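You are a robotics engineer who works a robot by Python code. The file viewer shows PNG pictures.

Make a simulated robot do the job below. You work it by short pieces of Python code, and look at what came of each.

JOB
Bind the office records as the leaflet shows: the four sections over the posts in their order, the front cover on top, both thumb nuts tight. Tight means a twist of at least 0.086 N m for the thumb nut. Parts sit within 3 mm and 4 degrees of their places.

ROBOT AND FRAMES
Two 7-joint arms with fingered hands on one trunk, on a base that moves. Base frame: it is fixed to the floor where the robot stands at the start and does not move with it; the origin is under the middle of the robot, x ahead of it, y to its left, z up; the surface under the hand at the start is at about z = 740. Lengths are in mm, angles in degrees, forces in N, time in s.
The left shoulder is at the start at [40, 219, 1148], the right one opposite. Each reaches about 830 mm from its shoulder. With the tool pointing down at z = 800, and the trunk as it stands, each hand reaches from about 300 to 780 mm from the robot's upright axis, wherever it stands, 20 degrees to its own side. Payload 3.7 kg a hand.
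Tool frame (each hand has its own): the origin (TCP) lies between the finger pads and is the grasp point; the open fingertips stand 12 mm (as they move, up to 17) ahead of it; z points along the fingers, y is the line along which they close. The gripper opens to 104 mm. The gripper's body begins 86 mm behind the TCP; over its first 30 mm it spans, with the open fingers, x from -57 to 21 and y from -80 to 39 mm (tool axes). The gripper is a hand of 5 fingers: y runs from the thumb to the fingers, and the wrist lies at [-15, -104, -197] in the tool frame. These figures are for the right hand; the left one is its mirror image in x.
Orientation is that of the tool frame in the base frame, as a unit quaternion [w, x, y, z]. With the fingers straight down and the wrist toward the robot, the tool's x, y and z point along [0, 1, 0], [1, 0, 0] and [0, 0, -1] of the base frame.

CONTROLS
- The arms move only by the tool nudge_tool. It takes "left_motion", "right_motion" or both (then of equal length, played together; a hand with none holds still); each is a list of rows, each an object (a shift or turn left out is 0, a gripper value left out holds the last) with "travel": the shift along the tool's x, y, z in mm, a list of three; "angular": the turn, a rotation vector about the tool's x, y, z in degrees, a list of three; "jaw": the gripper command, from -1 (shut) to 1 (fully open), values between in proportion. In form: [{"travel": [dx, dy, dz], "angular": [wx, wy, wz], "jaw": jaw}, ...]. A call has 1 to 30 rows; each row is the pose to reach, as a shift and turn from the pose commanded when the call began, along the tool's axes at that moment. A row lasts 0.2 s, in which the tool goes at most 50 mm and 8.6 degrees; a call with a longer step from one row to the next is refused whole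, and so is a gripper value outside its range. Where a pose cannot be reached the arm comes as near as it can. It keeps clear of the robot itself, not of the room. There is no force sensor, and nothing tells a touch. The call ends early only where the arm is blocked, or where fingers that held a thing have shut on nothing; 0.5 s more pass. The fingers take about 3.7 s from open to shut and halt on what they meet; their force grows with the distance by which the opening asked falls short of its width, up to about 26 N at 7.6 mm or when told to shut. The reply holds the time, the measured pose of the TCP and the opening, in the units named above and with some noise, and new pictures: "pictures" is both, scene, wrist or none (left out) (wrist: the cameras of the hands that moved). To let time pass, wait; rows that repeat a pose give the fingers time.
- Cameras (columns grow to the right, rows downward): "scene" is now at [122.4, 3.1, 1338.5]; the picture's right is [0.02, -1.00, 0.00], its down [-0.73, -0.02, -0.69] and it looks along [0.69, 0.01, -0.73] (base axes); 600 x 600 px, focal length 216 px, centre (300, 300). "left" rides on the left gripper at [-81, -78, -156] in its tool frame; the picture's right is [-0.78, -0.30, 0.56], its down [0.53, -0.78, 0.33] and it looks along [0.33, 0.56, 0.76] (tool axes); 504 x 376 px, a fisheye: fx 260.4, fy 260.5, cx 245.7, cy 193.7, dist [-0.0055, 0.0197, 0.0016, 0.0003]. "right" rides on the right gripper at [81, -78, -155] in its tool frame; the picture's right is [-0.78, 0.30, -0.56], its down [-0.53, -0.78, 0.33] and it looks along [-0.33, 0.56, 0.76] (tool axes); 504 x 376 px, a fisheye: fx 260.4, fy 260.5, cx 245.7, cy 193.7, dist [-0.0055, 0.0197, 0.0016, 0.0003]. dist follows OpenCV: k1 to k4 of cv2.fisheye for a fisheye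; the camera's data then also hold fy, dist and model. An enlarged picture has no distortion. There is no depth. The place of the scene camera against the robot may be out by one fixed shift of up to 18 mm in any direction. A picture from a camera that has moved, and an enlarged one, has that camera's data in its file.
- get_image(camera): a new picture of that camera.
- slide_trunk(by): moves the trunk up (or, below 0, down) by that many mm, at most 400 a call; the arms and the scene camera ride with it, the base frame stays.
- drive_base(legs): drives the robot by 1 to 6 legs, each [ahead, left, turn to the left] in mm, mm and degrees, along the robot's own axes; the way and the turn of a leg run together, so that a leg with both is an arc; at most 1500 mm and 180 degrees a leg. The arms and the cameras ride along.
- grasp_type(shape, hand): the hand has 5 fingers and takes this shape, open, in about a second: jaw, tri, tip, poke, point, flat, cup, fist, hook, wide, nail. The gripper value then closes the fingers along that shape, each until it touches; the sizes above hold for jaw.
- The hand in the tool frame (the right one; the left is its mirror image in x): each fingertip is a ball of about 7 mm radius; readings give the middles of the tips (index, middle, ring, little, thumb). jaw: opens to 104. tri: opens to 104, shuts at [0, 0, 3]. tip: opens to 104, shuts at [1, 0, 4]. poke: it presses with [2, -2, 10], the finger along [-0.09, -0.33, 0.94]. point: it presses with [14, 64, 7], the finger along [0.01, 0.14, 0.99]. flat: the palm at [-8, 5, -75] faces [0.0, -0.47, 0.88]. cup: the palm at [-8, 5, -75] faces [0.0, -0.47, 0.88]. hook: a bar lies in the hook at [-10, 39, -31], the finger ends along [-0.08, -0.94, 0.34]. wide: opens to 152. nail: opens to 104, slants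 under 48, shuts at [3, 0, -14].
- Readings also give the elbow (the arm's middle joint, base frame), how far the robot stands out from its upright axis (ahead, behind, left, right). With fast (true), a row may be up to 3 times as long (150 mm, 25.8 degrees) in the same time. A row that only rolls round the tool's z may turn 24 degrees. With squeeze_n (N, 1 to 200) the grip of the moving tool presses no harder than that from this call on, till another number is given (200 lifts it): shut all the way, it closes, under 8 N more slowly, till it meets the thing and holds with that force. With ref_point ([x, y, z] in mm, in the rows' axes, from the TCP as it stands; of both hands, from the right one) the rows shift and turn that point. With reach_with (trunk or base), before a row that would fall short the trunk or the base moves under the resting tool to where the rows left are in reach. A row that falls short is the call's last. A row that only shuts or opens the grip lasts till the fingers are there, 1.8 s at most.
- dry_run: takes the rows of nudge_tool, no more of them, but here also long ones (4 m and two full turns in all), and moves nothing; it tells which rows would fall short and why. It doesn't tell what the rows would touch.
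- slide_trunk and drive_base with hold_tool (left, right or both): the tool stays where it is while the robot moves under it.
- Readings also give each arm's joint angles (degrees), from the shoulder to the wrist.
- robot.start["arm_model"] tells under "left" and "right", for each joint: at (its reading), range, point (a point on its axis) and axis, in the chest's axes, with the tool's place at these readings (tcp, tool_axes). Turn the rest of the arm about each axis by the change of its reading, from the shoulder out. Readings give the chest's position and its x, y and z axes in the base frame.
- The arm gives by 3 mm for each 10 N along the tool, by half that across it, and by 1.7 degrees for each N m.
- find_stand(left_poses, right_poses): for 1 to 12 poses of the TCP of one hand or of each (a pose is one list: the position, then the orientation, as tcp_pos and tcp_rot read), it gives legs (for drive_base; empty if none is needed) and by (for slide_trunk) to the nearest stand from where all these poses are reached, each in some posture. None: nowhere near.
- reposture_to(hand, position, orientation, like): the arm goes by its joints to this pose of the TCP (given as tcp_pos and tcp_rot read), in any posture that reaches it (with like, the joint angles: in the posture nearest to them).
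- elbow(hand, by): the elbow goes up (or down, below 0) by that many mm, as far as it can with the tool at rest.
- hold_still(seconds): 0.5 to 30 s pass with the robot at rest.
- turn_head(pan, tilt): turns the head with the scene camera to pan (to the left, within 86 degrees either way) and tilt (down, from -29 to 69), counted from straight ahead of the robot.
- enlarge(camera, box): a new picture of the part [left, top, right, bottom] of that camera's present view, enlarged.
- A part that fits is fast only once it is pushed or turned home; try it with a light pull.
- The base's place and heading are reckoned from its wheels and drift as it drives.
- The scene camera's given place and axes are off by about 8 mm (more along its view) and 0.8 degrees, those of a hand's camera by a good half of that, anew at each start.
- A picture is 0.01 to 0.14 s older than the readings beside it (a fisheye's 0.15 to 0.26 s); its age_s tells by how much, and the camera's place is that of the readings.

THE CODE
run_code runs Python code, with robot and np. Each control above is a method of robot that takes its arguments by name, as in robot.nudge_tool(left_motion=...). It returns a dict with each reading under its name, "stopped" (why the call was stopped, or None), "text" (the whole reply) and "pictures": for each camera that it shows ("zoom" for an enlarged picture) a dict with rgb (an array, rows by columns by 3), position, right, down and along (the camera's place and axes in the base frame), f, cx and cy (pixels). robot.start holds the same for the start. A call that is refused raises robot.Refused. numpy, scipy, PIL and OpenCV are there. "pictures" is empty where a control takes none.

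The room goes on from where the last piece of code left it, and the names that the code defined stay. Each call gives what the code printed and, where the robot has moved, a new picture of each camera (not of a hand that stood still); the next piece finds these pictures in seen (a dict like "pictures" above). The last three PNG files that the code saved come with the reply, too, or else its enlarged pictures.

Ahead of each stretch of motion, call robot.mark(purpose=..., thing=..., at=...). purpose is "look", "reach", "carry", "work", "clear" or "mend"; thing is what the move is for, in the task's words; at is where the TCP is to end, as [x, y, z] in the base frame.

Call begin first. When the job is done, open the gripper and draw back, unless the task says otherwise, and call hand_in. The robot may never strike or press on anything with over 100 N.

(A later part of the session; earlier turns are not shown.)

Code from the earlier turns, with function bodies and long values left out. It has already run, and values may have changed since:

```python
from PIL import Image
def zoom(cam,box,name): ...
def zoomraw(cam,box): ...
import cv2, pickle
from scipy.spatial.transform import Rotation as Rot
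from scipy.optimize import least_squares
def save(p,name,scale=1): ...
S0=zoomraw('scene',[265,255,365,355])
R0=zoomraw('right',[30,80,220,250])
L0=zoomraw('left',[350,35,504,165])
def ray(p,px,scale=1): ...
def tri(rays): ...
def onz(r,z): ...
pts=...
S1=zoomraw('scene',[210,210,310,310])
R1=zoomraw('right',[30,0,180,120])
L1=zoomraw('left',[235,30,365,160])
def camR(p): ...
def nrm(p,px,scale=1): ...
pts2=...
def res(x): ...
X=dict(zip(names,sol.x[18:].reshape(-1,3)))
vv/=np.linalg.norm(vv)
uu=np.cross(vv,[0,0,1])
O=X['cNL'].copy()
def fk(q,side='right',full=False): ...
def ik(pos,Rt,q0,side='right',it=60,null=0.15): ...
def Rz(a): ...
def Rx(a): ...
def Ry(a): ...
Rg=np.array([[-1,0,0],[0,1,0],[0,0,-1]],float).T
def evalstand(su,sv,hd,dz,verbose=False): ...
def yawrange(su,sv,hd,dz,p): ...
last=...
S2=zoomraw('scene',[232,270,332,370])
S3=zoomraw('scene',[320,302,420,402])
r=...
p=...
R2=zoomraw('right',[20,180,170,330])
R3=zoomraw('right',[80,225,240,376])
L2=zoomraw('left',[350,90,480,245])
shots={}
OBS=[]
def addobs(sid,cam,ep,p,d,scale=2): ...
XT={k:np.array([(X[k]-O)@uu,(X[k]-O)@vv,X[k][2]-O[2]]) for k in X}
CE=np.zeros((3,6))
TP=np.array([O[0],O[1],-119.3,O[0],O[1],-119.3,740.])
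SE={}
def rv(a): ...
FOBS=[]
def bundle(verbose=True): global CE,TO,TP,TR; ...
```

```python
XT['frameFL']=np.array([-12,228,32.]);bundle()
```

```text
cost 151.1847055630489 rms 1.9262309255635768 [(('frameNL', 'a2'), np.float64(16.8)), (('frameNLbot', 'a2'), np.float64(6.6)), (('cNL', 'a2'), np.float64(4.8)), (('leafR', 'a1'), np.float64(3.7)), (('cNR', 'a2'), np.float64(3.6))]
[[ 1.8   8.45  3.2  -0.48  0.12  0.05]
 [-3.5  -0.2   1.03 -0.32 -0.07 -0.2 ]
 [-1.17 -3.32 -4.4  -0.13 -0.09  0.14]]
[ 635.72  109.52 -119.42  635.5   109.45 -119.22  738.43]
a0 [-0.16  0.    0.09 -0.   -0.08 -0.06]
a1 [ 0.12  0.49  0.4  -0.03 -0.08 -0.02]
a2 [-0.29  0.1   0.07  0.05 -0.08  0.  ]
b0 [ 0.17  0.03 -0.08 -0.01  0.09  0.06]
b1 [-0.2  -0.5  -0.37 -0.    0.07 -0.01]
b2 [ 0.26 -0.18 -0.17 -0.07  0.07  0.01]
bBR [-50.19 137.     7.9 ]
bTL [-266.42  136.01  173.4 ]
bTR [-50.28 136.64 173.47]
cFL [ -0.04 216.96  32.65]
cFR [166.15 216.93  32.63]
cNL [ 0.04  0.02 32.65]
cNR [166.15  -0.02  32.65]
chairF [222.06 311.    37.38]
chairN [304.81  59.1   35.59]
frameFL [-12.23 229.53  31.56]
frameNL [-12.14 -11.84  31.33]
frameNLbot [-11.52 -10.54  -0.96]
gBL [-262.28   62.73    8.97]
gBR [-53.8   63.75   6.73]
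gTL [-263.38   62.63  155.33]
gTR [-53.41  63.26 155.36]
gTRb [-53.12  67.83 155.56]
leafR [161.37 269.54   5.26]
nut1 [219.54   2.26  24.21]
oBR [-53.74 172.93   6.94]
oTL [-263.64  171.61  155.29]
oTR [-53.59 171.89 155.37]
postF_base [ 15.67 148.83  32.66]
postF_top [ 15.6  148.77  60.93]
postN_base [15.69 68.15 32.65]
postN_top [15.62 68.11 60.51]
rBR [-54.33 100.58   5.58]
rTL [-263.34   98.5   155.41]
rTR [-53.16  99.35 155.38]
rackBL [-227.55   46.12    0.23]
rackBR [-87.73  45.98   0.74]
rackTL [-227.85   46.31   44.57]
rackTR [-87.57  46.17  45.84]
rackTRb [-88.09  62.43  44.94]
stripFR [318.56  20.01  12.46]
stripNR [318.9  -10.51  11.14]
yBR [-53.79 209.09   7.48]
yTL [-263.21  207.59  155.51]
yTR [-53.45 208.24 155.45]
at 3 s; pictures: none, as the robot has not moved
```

```python
OBS[:]=[o for o in OBS if not(o[1]=='a2' and o[0].startswith('frameNL'))]
bundle(False)
from scipy.interpolate import CubicSpline, PchipInterpolator
from scipy.spatial.transform import Slerp
def q2R(q): return Rot.from_quat([q[1],q[2],q[3],q[0]]).as_matrix()
def R2q(R): q=Rot.from_matrix(R).as_quat(); return [q[3],q[0],q[1],q[2]]
def t2b(p): return TO+TR@np.array(p,float)
def b2t(p): return TR.T@(np.array(p,float)-TO)
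CMD={s:[np.array(last[s+'_tcp_pos'],float),q2R(last[s+'_tcp_rot'])] for s in ('left','right')}
def cmdT(s='right'): return b2t(CMD[s][0]),TR.T@CMD[s][1]
def measT(s='right'): return b2t(last[s+'_tcp_pos']),TR.T@q2R(last[s+'_tcp_rot'])
def rvec(R): return np.degrees(Rot.from_matrix(R).as_rotvec())
def jw(w): return float(np.clip(w/52-1,-1,1))
def mkrows(poses,s='right'):
    p0,R0=cmdT(s);rows=[]
    for p,R,w in poses:
        r={'travel':[float(a) for a in R0.T@(np.array(p)-p0)],'angular':[float(a) for a in rvec(R0.T@R)]}
        if w is not None:r['jaw']=jw(w)
        rows.append(r)
    return rows
def report(s='right'):
    p,R=measT(s);pc,Rc=cmdT(s)
    print('t',last['time'],'stopped',last['stopped'],'| tcp',p,'err',p-pc,'rot err',rvec(R@Rc.T),'w',last[s+'_grip_width'])
    print(' tips',last[s+'_fingertips'],'\n q',last[s+'_joint angles'],'chest',last['chest position'])
def run(poses,s='right',**kw):
    global last
    last=robot.nudge_tool(**{s+'_motion':mkrows(poses,s)},**kw)
    CMD[s]=[t2b(poses[-1][0]),TR@poses[-1][1]]
    report(s)
    if last['stopped'] or np.linalg.norm(measT(s)[0]-cmdT(s)[0])>12:
        print(last['text']);CMD[s]=[np.array(last[s+'_tcp_pos'],float),q2R(last[s+'_tcp_rot'])]
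        raise RuntimeError('stopped')
def dry(poses,s='right'):
    r=robot.dry_run(**{s+'_motion':mkrows(poses,s)});print(r['text']);return r
def ease(t): return 0.5-0.5*np.cos(np.pi*np.clip(t,0,1))
def line(p1,R1,n,w=None,start=None,s='right'):
    p0,R0=start or cmdT(s);d=rvec(R0.T@R1)
    return [(p0+(np.array(p1,float)-p0)*ease(i/n),R0@rv(d*ease(i/n)),w) for i in range(1,n+1)]
def mark(purpose,thing,p): robot.mark(purpose=purpose,thing=thing,at=[float(a) for a in t2b(p)])
print(cmdT())
P=line([-159,174,195],Rg,14,22)
dry(P)
mark('reach','orange section',[-159,174,142])
run(P)
```

```text
cost 102.82733116612424 rms 1.2257130942414598 [(('cNL', 'a2'), np.float64(5.3)), (('postN_base', 'a2'), np.float64(4.0)), (('leafR', 'a1'), np.float64(3.8)), (('yTR', 'a1'), np.float64(3.1)), (('postF_base', 'a2'), np.float64(3.0))]
[[ 1.7   8.38  2.94 -0.49  0.12  0.07]
 [-3.6  -0.13  0.9  -0.31 -0.08 -0.19]
 [-1.18 -3.58 -4.31 -0.16 -0.1   0.15]]
[ 635.59  109.76 -119.42  635.46  109.63 -119.2   738.26]
(array([ 36.31, 209.13, 255.14]), array([[-0.99, -0.11, -0.  ],
       [-0.11,  0.99, -0.  ],
       [ 0.  , -0.  , -1.  ]]))
every row is in reach
right fingertips at the last pose, as now bent (base frame): [[917.0, 140.0, 931.0], [909.0, 125.0, 930.0], [901.0, 110.0, 934.0], [892.0, 98.0, 953.0], [812.0, 192.0, 932.0]]
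t 7.3 stopped None | tcp [-157.35  172.94  196.14] err [ 1.65 -1.06  1.14] rot err [ 0.18 -0.37 -0.03] w 22.5
 tips [[6.3, 17.4, 3.6], [-11.0, 17.9, 4.0], [-26.6, 19.0, 0.3], [-41.2, 20.5, -12.1], [-0.4, -19.3, 2.7]] 
 q [78.6, 6.6, -78.0, 85.4, 40.5, -93.5, 78.8] chest [344.0, 331.2, 1147.6]
at 7 s; pictures: scene, right
```

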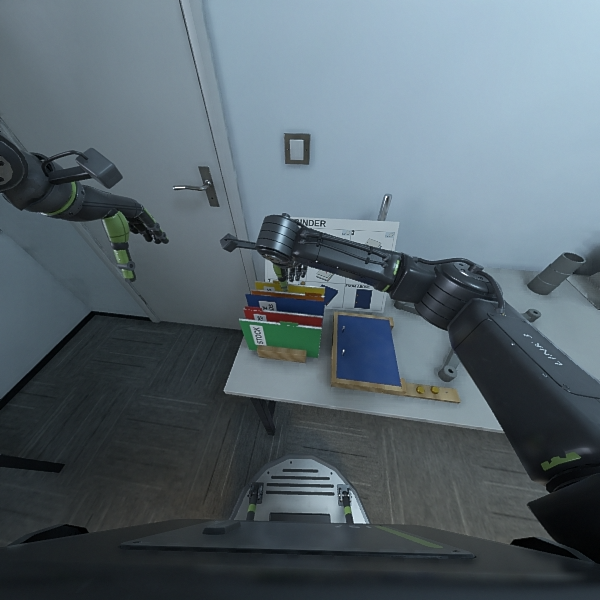

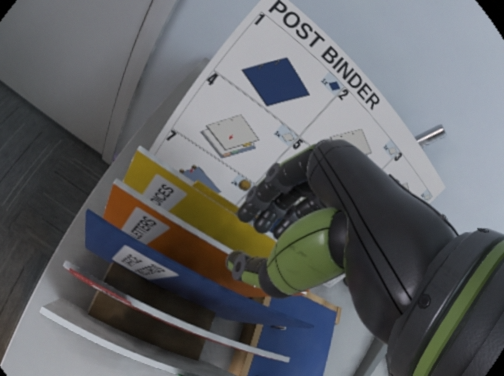

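```python
R4=zoomraw('right',[215,150,345,300]); save(R4,'z1.png',2)
L4=zoomraw('left',[375,50,485,160]); save(L4,'z2.png',2)
R5=zoomraw('right',[55,140,200,290]); save(R5,'z3.png',2)
```

```text
at 7 s; pictures: z1.png, z2.png, z3.png
```

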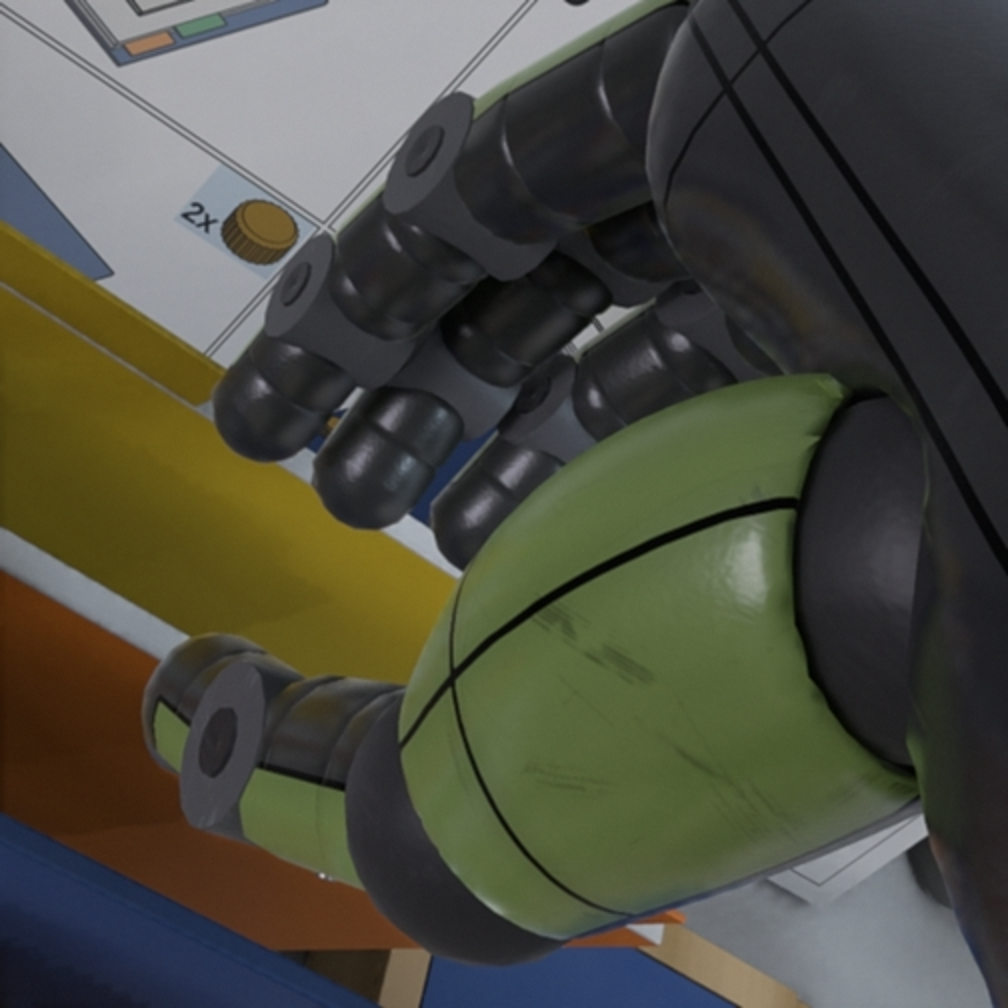

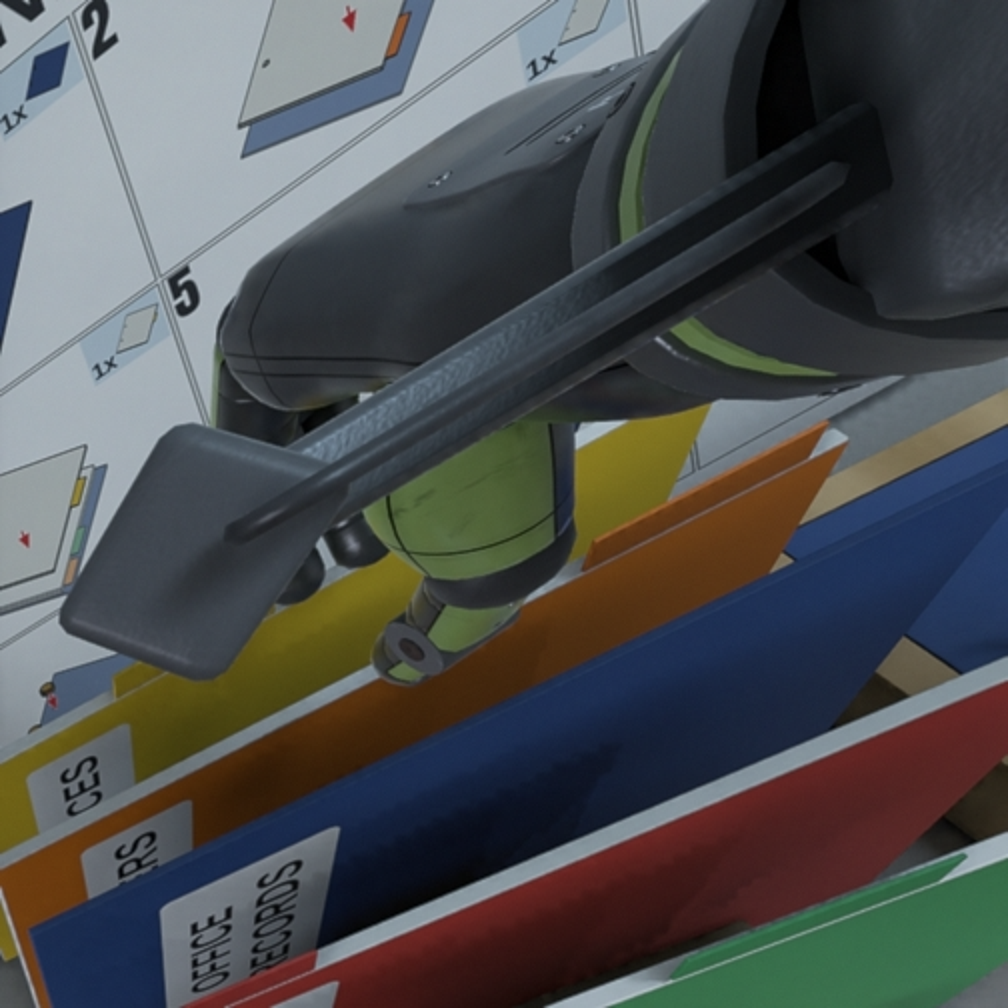

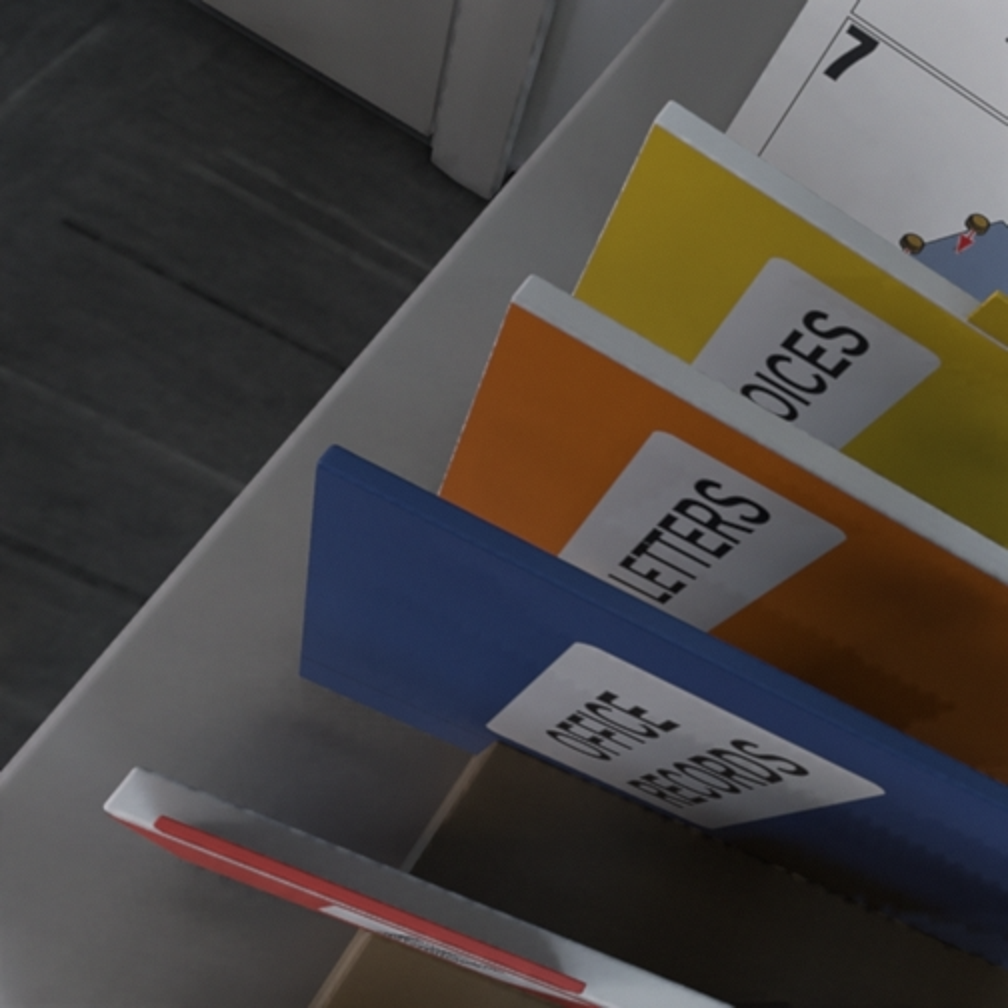

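```python
addobs('c1',1,1,R5,{'yTL':(655,123),'oTL':(511,302),'bTL':(318,463),'rTL':(104,809)})
addobs('c1',1,1,R4,{'oTR':(660,945)})
addobs('c2',2,1,L4,{'oTR':(846,443),'bTL':(32,938),'oTL':(0,868)})
S4=zoomraw('scene',[232,250,332,350]); save(S4,'z3.png',2)
bundle(False)
CI={'scene':0,'right':1,'left':2}
def corr(p,cam,se=None):
    "camera in table frame"
    c=CE[CI[cam]]+(0 if se is None else se);R=camR(p);pos=np.array(p['position'])+R@c[:3];R=TR.T@R@rv(c[3:])
    q=dict(p);q['position']=b2t(pos);q['right'],q['down'],q['along']=R.T;return q
def proj(p,X):
    q=(np.atleast_2d(X)-p['position'])@camR(p)
    return np.c_[p['cx']+p['f']*q[:,0]/q[:,2],p['cy']+p['f']*q[:,1]/q[:,2]]
def draw(p,name,points=(),segs=(),balls=(),scale=2):
    im=cv2.resize(np.ascontiguousarray(p['rgb']).astype('uint8'),None,fx=scale,fy=scale,interpolation=cv2.INTER_CUBIC)
    f=lambda X:tuple(int(a) for a in np.clip(np.round((proj(p,X)[0]*scale-0.5)*16),-1e6,1e6))
    for X_ in points: cv2.circle(im,f(X_),40,(255,0,255),-1,cv2.LINE_AA,4)
    for a,b in segs: cv2.line(im,f(a),f(b),(0,255,255),1,cv2.LINE_AA,4)
    for c,r in balls:
        d=c-p['position'];d/=np.linalg.norm(d);a=np.cross(d,[.3,.5,.8]);a/=np.linalg.norm(a);b=np.cross(d,a)
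        for t in np.linspace(0,6.283,40): cv2.circle(im,f(c+r*(a*np.cos(t)+b*np.sin(t))),16,(255,255,0),-1,cv2.LINE_AA,4)
    if name: Image.fromarray(im).save(name)
    return im
pT,RT=measT();r4=corr(R4,'right',SE['c1']);l4=corr(L4,'left',SE['c2']);s4=corr(S4,'scene',SE['b0'])
print(SE['c1'],SE['c2'])
tips=[pT+RT@np.array(t) for t in last['right_fingertips']]
for p,n in ((r4,'z1.png'),(l4,'z2.png'),(s4,'z3.png')): draw(p,n,points=tips+[XT[k] for k in XT if k[1]=='T'],balls=[(t,7) for t in tips])
x,e=tri([ray(r4,(218,741),2),ray(l4,(409,652),2)]);print('thumb IP cap',RT.T@(x-pT),e)
for nm,px in (('DIP',(294,283)),('PIP',(424,150))):
    o,d=ray(r4,px,2);o=RT.T@(o-pT);d=RT.T@d
    print(nm,[o+d*(xx-o[0])/d[0] for xx in (14,16,18)])
```

```text
cost 124.02069399578224 rms 1.3018438662760627 [(('cNL', 'a2'), np.float64(5.5)), (('oTL', 'c2'), np.float64(4.7)), (('postN_base', 'a2'), np.float64(4.0)), (('leafR', 'a1'), np.float64(3.9)), (('cNR', 'a2'), np.float64(3.1))]
[[ 1.81  8.25  3.06 -0.52  0.09  0.2 ]
 [-4.34  0.91  1.12 -0.31 -0.21 -0.04]
 [-1.32 -3.91 -4.96 -0.17 -0.07  0.28]]
[ 634.8   110.06 -119.52  635.34  110.44 -119.3   739.02]
[-0.56  0.22  0.37 -0.   -0.17  0.05] [-0.02  0.1  -0.34 -0.02  0.1   0.02]
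thumb IP cap [ 12.77 -28.88 -16.93] [0.6013804104823005, 0.6013804104823107]
DIP [array([14.  , 34.22, -0.34]), array([16.  , 30.99, -4.74]), array([18.  , 27.76, -9.14])]
PIP [array([ 14.  ,  45.38, -22.2 ]), array([ 16.  ,  41.82, -25.97]), array([ 18.  ,  38.27, -29.74])]
at 7 s; pictures: z1.png, z2.png, z3.png
```

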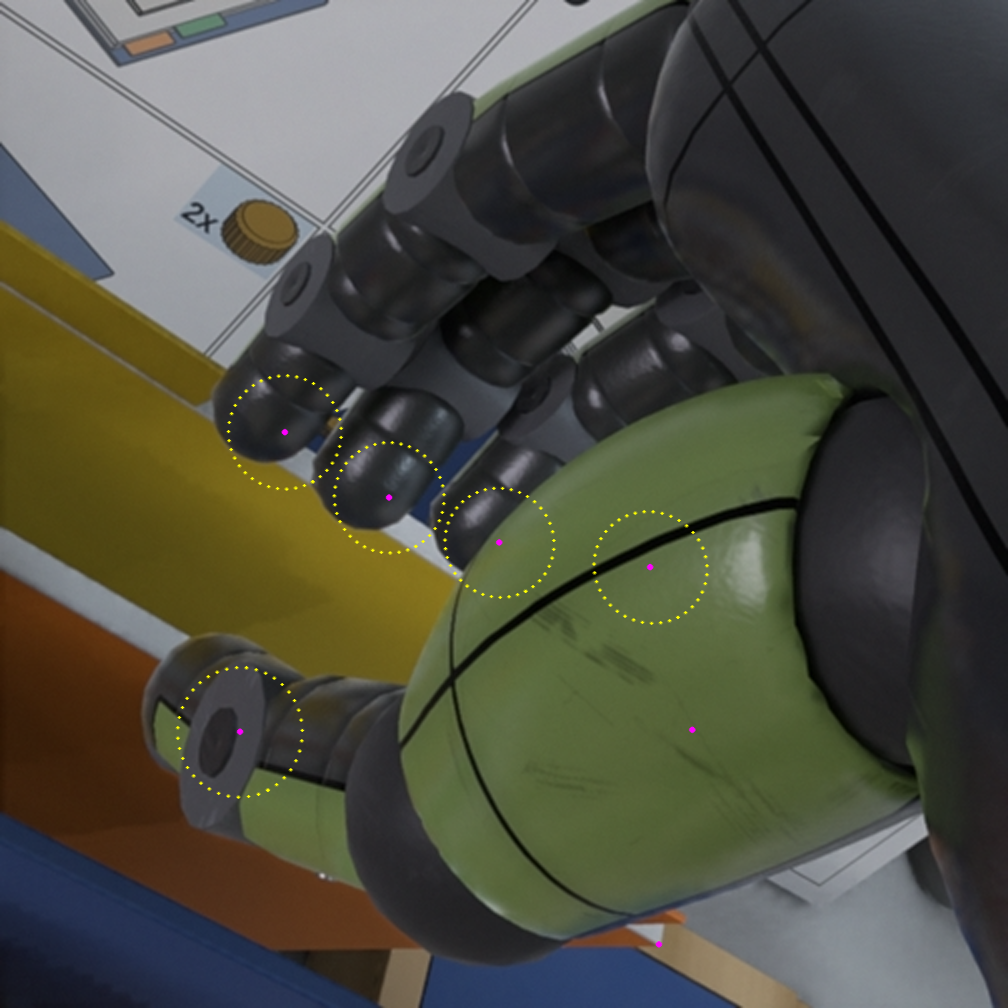

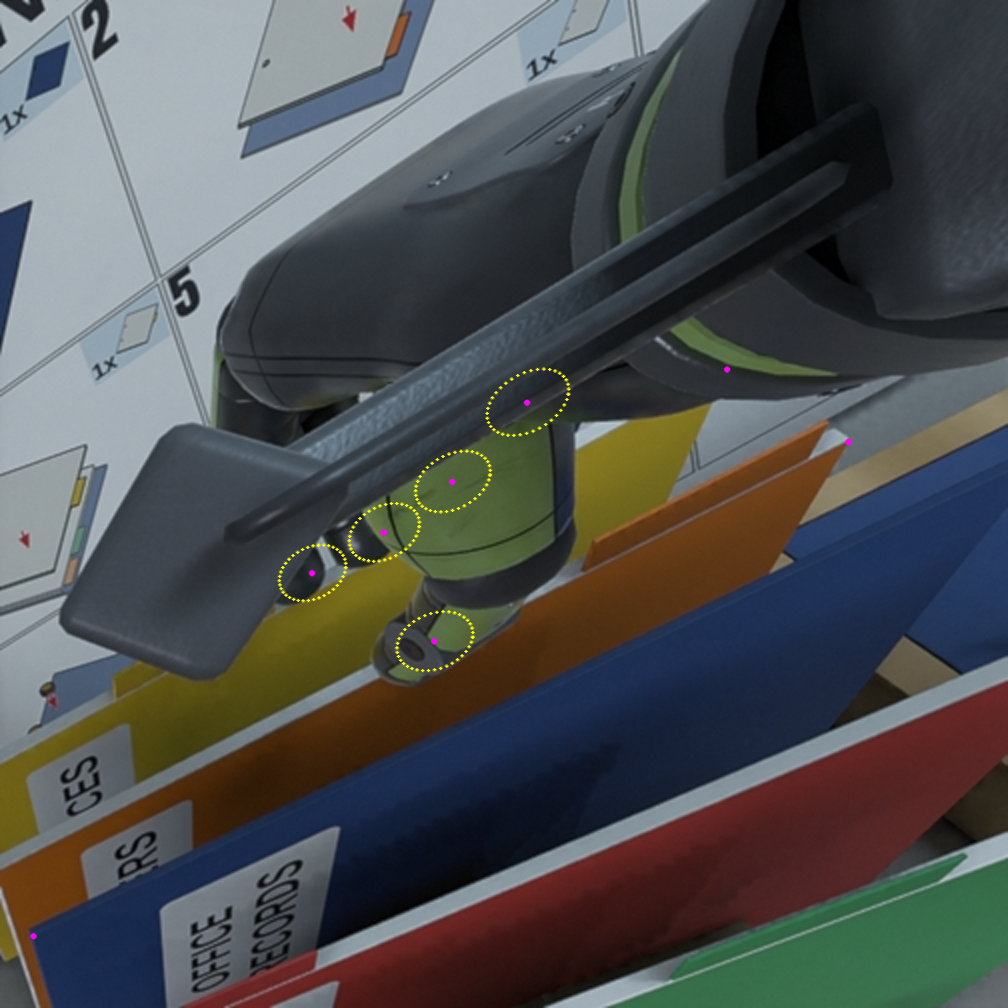

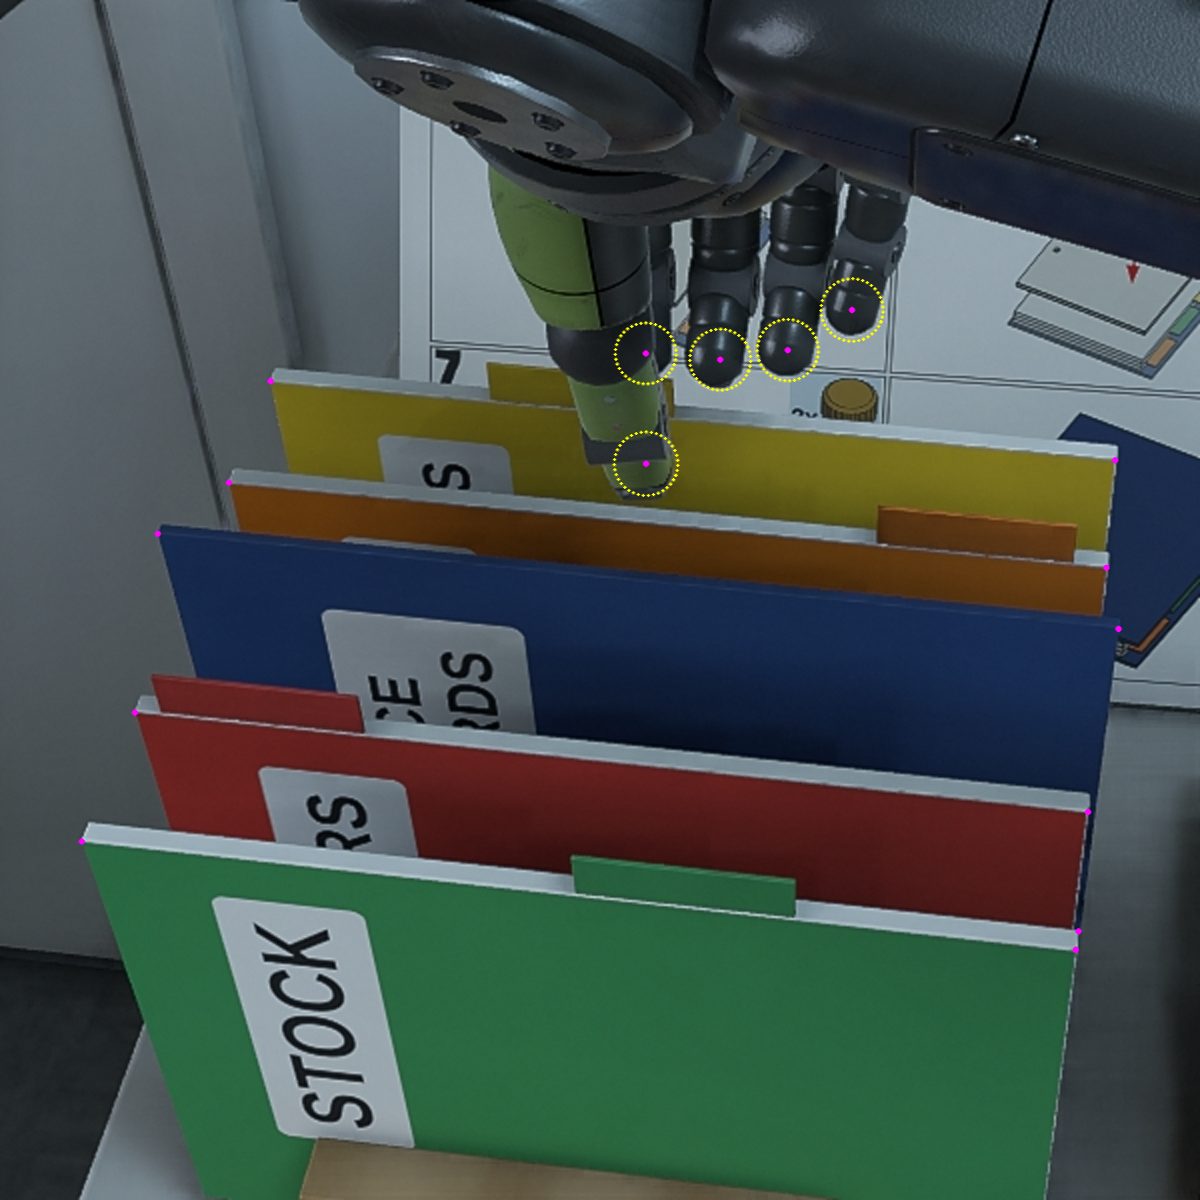

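```python
def tipsB():
    p=np.array(last['right_tcp_pos']);R=q2R(last['right_tcp_rot']);return [p+R@np.array(t) for t in last['right_fingertips']]
tb=tipsB()
addobs('c0',0,1,S4,{'gTL':(83,841),'gTR':(1074,950),'rTL':(135,712),'rTR':(1087,812),'bTL':(159,534),'bTR':(1117,627),'oTL':(229,483),'oTR':(1106,567),'yTL':(271,381),'yTR':(1115,459)})
for sid,p,d in (('c1',R4,{0:(267,407),1:(367,474),2:(483,520)}),('c0',S4,{1:(718,358),2:(788,350),3:(853,310)}),('c2',L4,{1:(361,537),0:(290,577)})):
    for i,px in d.items(): FOBS.append((sid,tb[i],nrm(p,px,2),0.4))
bundle(False)
for st,p in ((robot.start,R0),(last,R4)):
    R=q2R(st['right_tcp_rot']);print(R.T@(p['position']-np.array(st['right_tcp_pos'])),rvec(R.T@camR(p)))
for s in SE: print(s,SE[s])
pT,RT=measT();r4=corr(R4,'right',SE['c1']);l4=corr(L4,'left',SE['c2']);s4=corr(S4,'scene',SE['c0'])
print(pT,cmdT()[0],[ (k,XT[k]) for k in ('oTL','oTR','bTL','bTR','yTL','yTR')])
x,e=tri([ray(r4,(218,741),2),ray(l4,(409,652),2)]);print('thumb IP cap',RT.T@(x-pT),e)
x,e=tri([ray(r4,(207,705),2),ray(l4,(408,655),2),ray(s4,(637,466),2)]);print('thumb tip',RT.T@(x-pT),e)
x,e=tri([ray(r4,(475,830),2),ray(l4,(497,555),2),ray(s4,(600,335),2)]);print('thumb MCP',RT.T@(x-pT),e)
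for nm,px in (('DIP',(294,283)),('PIP',(424,150))):
    o,d=ray(r4,px,2);o=RT.T@(o-pT);d=RT.T@d
    print(nm,[o+d*(xx-o[0])/d[0] for xx in (14,15,16)])
```

```text
cost 140.17454171224472 rms 1.2906318152316263 [(('oTL', 'c2'), np.float64(5.8)), (('cNL', 'a2'), np.float64(5.5)), (('leafR', 'a1'), np.float64(4.0)), (('postN_base', 'a2'), np.float64(4.0)), (('cNR', 'a2'), np.float64(3.1))]
[[  3.04   8.59  -3.13  -0.54   0.08   0.19]
 [ -2.57   3.51  -4.11  -0.31  -0.23  -0.09]
 [ -1.24  -2.2  -11.06  -0.18  -0.1    0.28]]
[ 630.11  109.11 -119.49  630.89  111.44 -119.25  743.08]
[  80.8   -77.14 -156.08] [-38.79  38.58 143.6 ]
[  80.36  -75.87 -156.56] [-38.41  38.63 143.65]
a0 [-0.25  0.03  0.14 -0.01 -0.11 -0.08]
a1 [ 0.33  0.44  0.04 -0.01 -0.02 -0.01]
a2 [-0.15  0.06  0.25  0.05 -0.13 -0.02]
b0 [ 0.12  0.01 -0.02  0.    0.05  0.05]
b1 [-0.03 -0.79 -0.56 -0.01  0.15 -0.01]
b2 [ 0.09 -0.26  0.01 -0.07  0.01  0.  ]
c1 [-0.37  0.32  0.38 -0.02 -0.16  0.01]
c2 [ 0.03  0.14 -0.43 -0.01  0.1   0.04]
c0 [ 0.14 -0.01 -0.13 -0.01  0.05  0.03]
[-158.17  177.68  191.32] [-159.82  178.74  190.18] [('oTL', array([-262.75,  171.12,  155.84])), ('oTR', array([-52.99, 171.29, 155.87])), ('bTL', array([-265.95,  136.34,  173.27])), ('bTR', array([-49.86, 136.43, 173.41])), ('yTL', array([-262.83,  207.55,  155.63])), ('yTR', array([-53.  , 207.66, 155.57]))]
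thumb IP cap [ 10.33 -32.52 -19.01] [0.5295881468195952, 0.5295881468195909]
thumb tip [  1.4  -21.35   2.69] [0.1468392085607302, 0.5816078260421513, 0.4777984008671207]
thumb MCP [  2.51 -39.81 -52.32] [0.5138099682033644, 0.5711920064229123, 0.45566821709528366]
DIP [array([14.  , 27.82, -7.13]), array([15.  , 26.2 , -9.33]), array([ 16.  ,  24.59, -11.53])]
PIP [array([ 14.  ,  38.85, -28.55]), array([ 15.  ,  37.07, -30.43]), array([ 16.  ,  35.29, -32.32])]
at 7 s; pictures: none, as the robot has not moved
```

```python
MNT=[]
def logmount(st,p):
    Rc=camR(p);MNT.append((Rc.T@(np.array(st['right_tcp_pos'])-p['position']),Rc.T@q2R(st['right_tcp_rot'])))
logmount(robot.start,R0);logmount({'right_tcp_pos':[800.3,-24.1,993.4],'right_tcp_rot':[-0.001,0.832,0.554,0.0]},R2);logmount(last,R4)
def tcpT(p=None):
    p=p or robot.get_image(camera='right')['pictures']['right']
    t=np.mean([m[0] for m in MNT],0);R=Rot.from_matrix([m[1] for m in MNT]).mean().as_matrix();Rc=camR(p)
    return b2t(p['position']+Rc@t),TR.T@Rc@R
def report(s='right'):
    p,R=measT(s);pc,Rc=cmdT(s)
    if s=='right':
        im=robot.get_image(camera='right')['pictures']['right'];logmount(last,im);p,R=tcpT(im)
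    print('t',last['time'],'stopped',last['stopped'],'| tcp',p,'(raw',measT(s)[0],') err',p-pc,'rot err',rvec(R@Rc.T),'w',last[s+'_grip_width'])
    print(' tips',last[s+'_fingertips'],'\n q',last[s+'_joint angles'],'chest',last['chest position'])
print([m[0] for m in MNT],tcpT()[0],cmdT()[0])
mark('reach','orange section',[-149,175,152])
run(line([-150,177.5,169],Rg,5,13))
print([m[0] for m in MNT])
R6=zoomraw('right',[215,165,325,285]); save(R6,'z1.png',2)
L6=zoomraw('left',[400,85,470,155]); save(L6,'z2.png',2)
S6=zoomraw('scene',[262,255,322,315]); save(S6,'z3.png',2)
```

```text
[array([ -1.85,  35.24, 188.67]), array([ -2.81,  34.95, 188.44]), array([ -1.94,  36.48, 188.13])] [-158.77  178.48  191.27] [-159.82  178.74  190.18]
t 8.8 stopped None | tcp [-149.76  176.53  169.52] (raw [-148.92  176.1   170.72] ) err [ 0.24 -0.97  0.52] rot err [ 0.22 -0.25  0.09] w 11.6
 tips [[6.4, 14.3, 3.1], [-10.8, 14.0, 5.0], [-27.0, 14.2, 0.1], [-42.6, 16.5, -12.1], [-0.7, -14.4, 3.7]] 
 q [76.3, 8.5, -79.1, 87.3, 38.8, -92.3, 79.6] chest [344.0, 331.2, 1147.6]
[array([ -1.85,  35.24, 188.67]), array([ -2.81,  34.95, 188.44]), array([ -1.94,  36.48, 188.13]), array([ -0.6 ,  36.06, 187.26])]
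at 9 s; pictures: scene, right, z1.png, z2.png, z3.png
```

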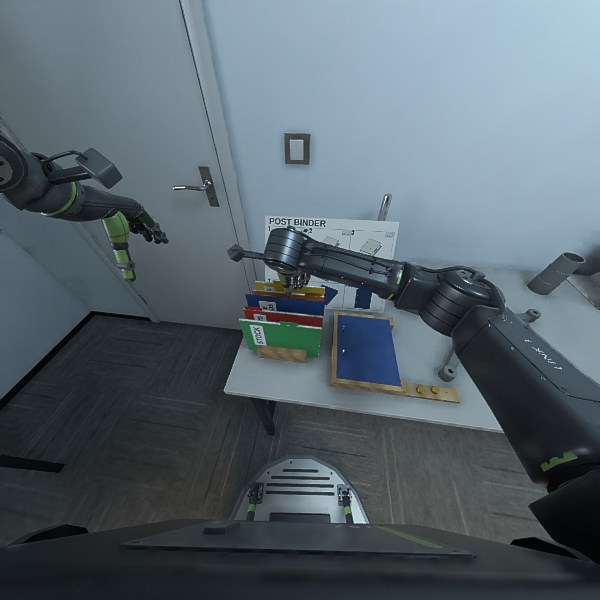

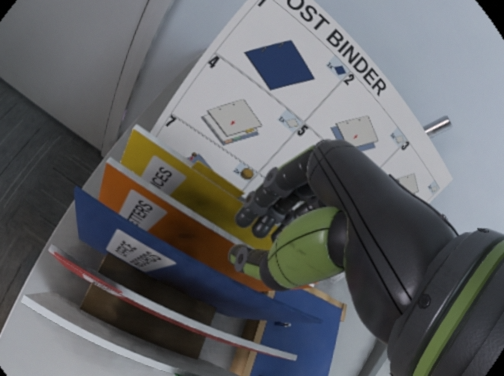

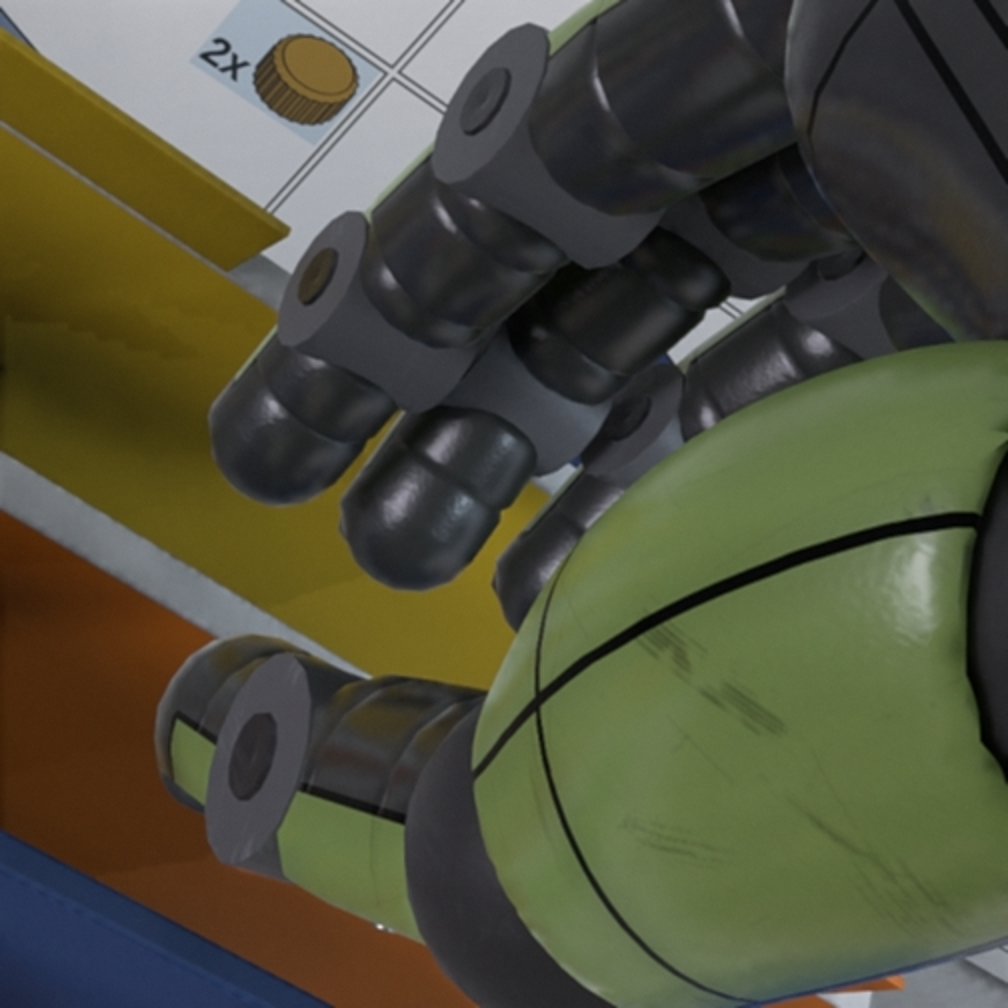

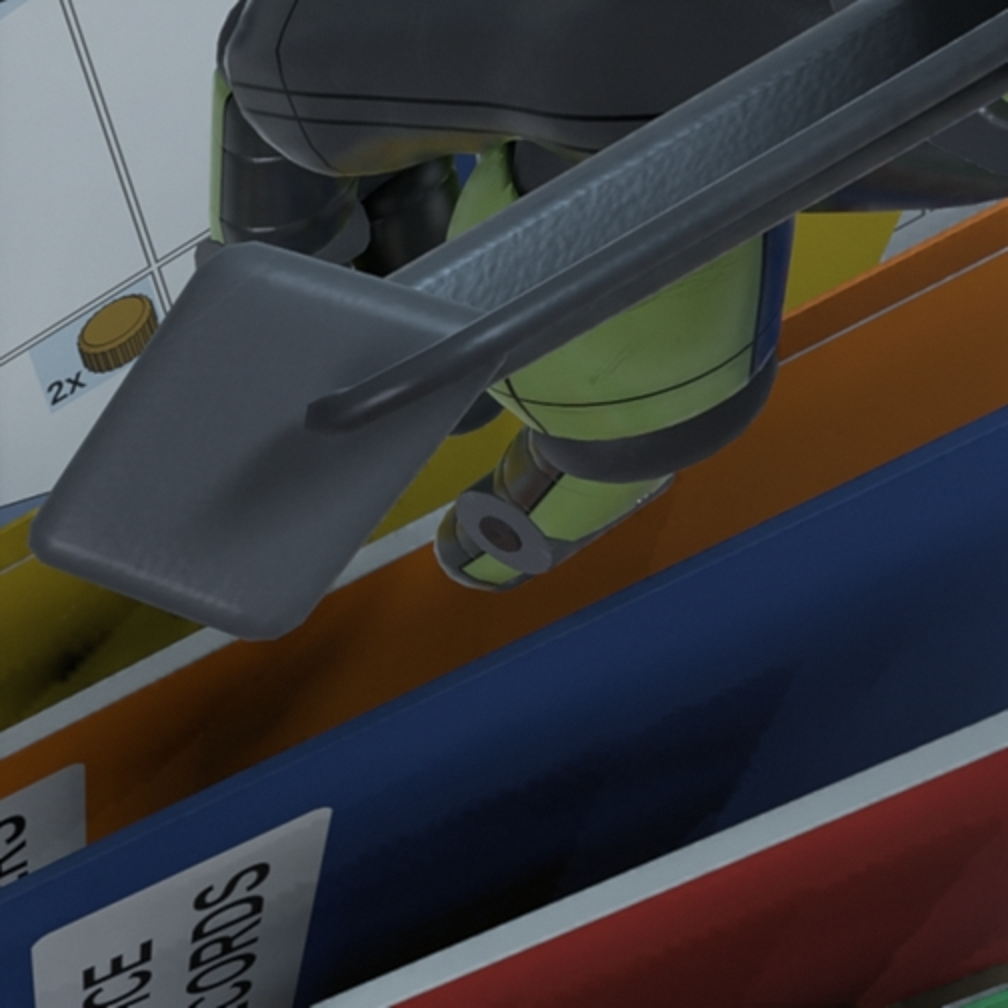

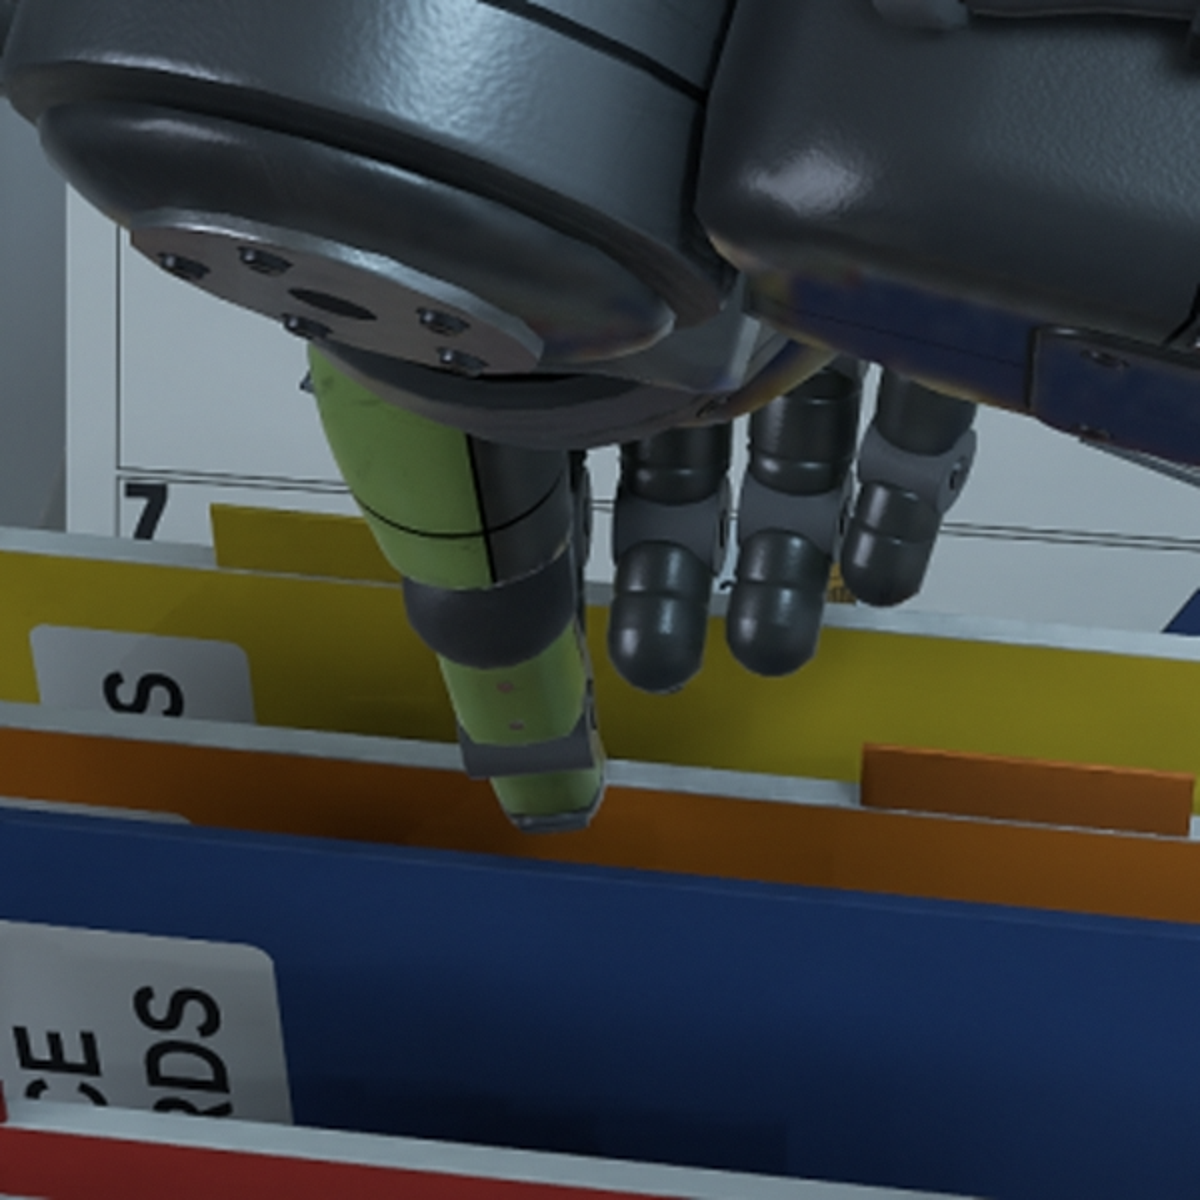

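```python
r6=corr(R6,'right',SE['c1']);l6=corr(L6,'left',SE['c2']);s6=corr(S6,'scene',SE['c0']);pT,RT=tcpT()
for nm,d in {'thumbIPcap':((r6,(253,755)),(l6,(499,534))),'thumbtip':((r6,(238,722)),(l6,(492,540)),(s6,(548,770))),'middle':((r6,(412,518)),(s6,(655,642))),'ringDIPcap':((r6,(630,415)),(s6,(739,515))),'littleDIPcap':((s6,(958,467)),),'ytab':((r6,(284,238)),(s4,(674,383)))}.items():
    if len(d)<2: continue
    x,e=tri([ray(p,px,2) for p,px in d]);print(nm,x,RT.T@(x-pT),np.round(e,1))
for nm,px in (('tip',(279,435)),('DIP',(317,276)),('PIP',(485,100))):
    o,d=ray(r6,px,2);o=RT.T@(o-pT);d=RT.T@d
    print(nm,[o+d*(xx-o[0])/d[0] for xx in ((6.3,) if nm=='tip' else (14,15,16))])
```

```text
thumbIPcap [-154.59  152.92  180.88] [  4.82 -23.56 -11.47] [1.3 1.3]
thumbtip [-149.46  160.45  167.38] [ -0.26 -16.09   2.07] [1.6 0.9 0.9]
middle [-138.87  189.01  165.99] [-10.89  12.45   3.62] [0.9 0.9]
ringDIPcap [-128.1   202.55  180.95] [-21.75  26.04 -11.23] [0.4 0.4]
ytab [-161.79  210.49  163.39] [12.01 33.96  6.21] [1. 1.]
tip [array([ 6.3 , 11.78,  4.5 ])]
DIP [array([14.  , 21.49, -7.63]), array([15.  , 19.96, -9.81]), array([ 16.  ,  18.43, -11.99])]
PIP [array([ 14.  ,  33.35, -28.31]), array([ 15.  ,  31.64, -30.19]), array([ 16.  ,  29.94, -32.08])]
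at 9 s; pictures: none, as the robot has not moved
```

```python
P=line([-150,176,149.5],Rg,6,9.5)
P+=[(P[-1][0],Rg,0)]
run(P)
R7=zoomraw('right',[215,165,325,285]); save(R7,'z1.png',2)
S7=zoomraw('scene',[232,250,332,350]); draw(corr(S7,'scene',SE['c0']),'z3.png',points=[XT[k] for k in XT if k[1]=='T']);
```

```text
t 11.5 stopped None | tcp [-148.73  175.45  150.35] (raw [-148.55  175.04  151.02] ) err [ 1.27 -0.55  0.85] rot err [ 0.36 -0.3   0.35] w 0.4
 tips [[2.4, 6.0, 3.5], [-10.5, 5.8, 3.9], [-28.5, 5.8, -0.1], [-43.3, 4.0, -12.1], [-0.3, -7.6, 1.9]] 
 q [74.9, 8.8, -81.1, 87.2, 37.7, -90.1, 80.8] chest [344.7, 331.2, 1148.0]
at 11 s; pictures: scene, right, z1.png, z3.png
```

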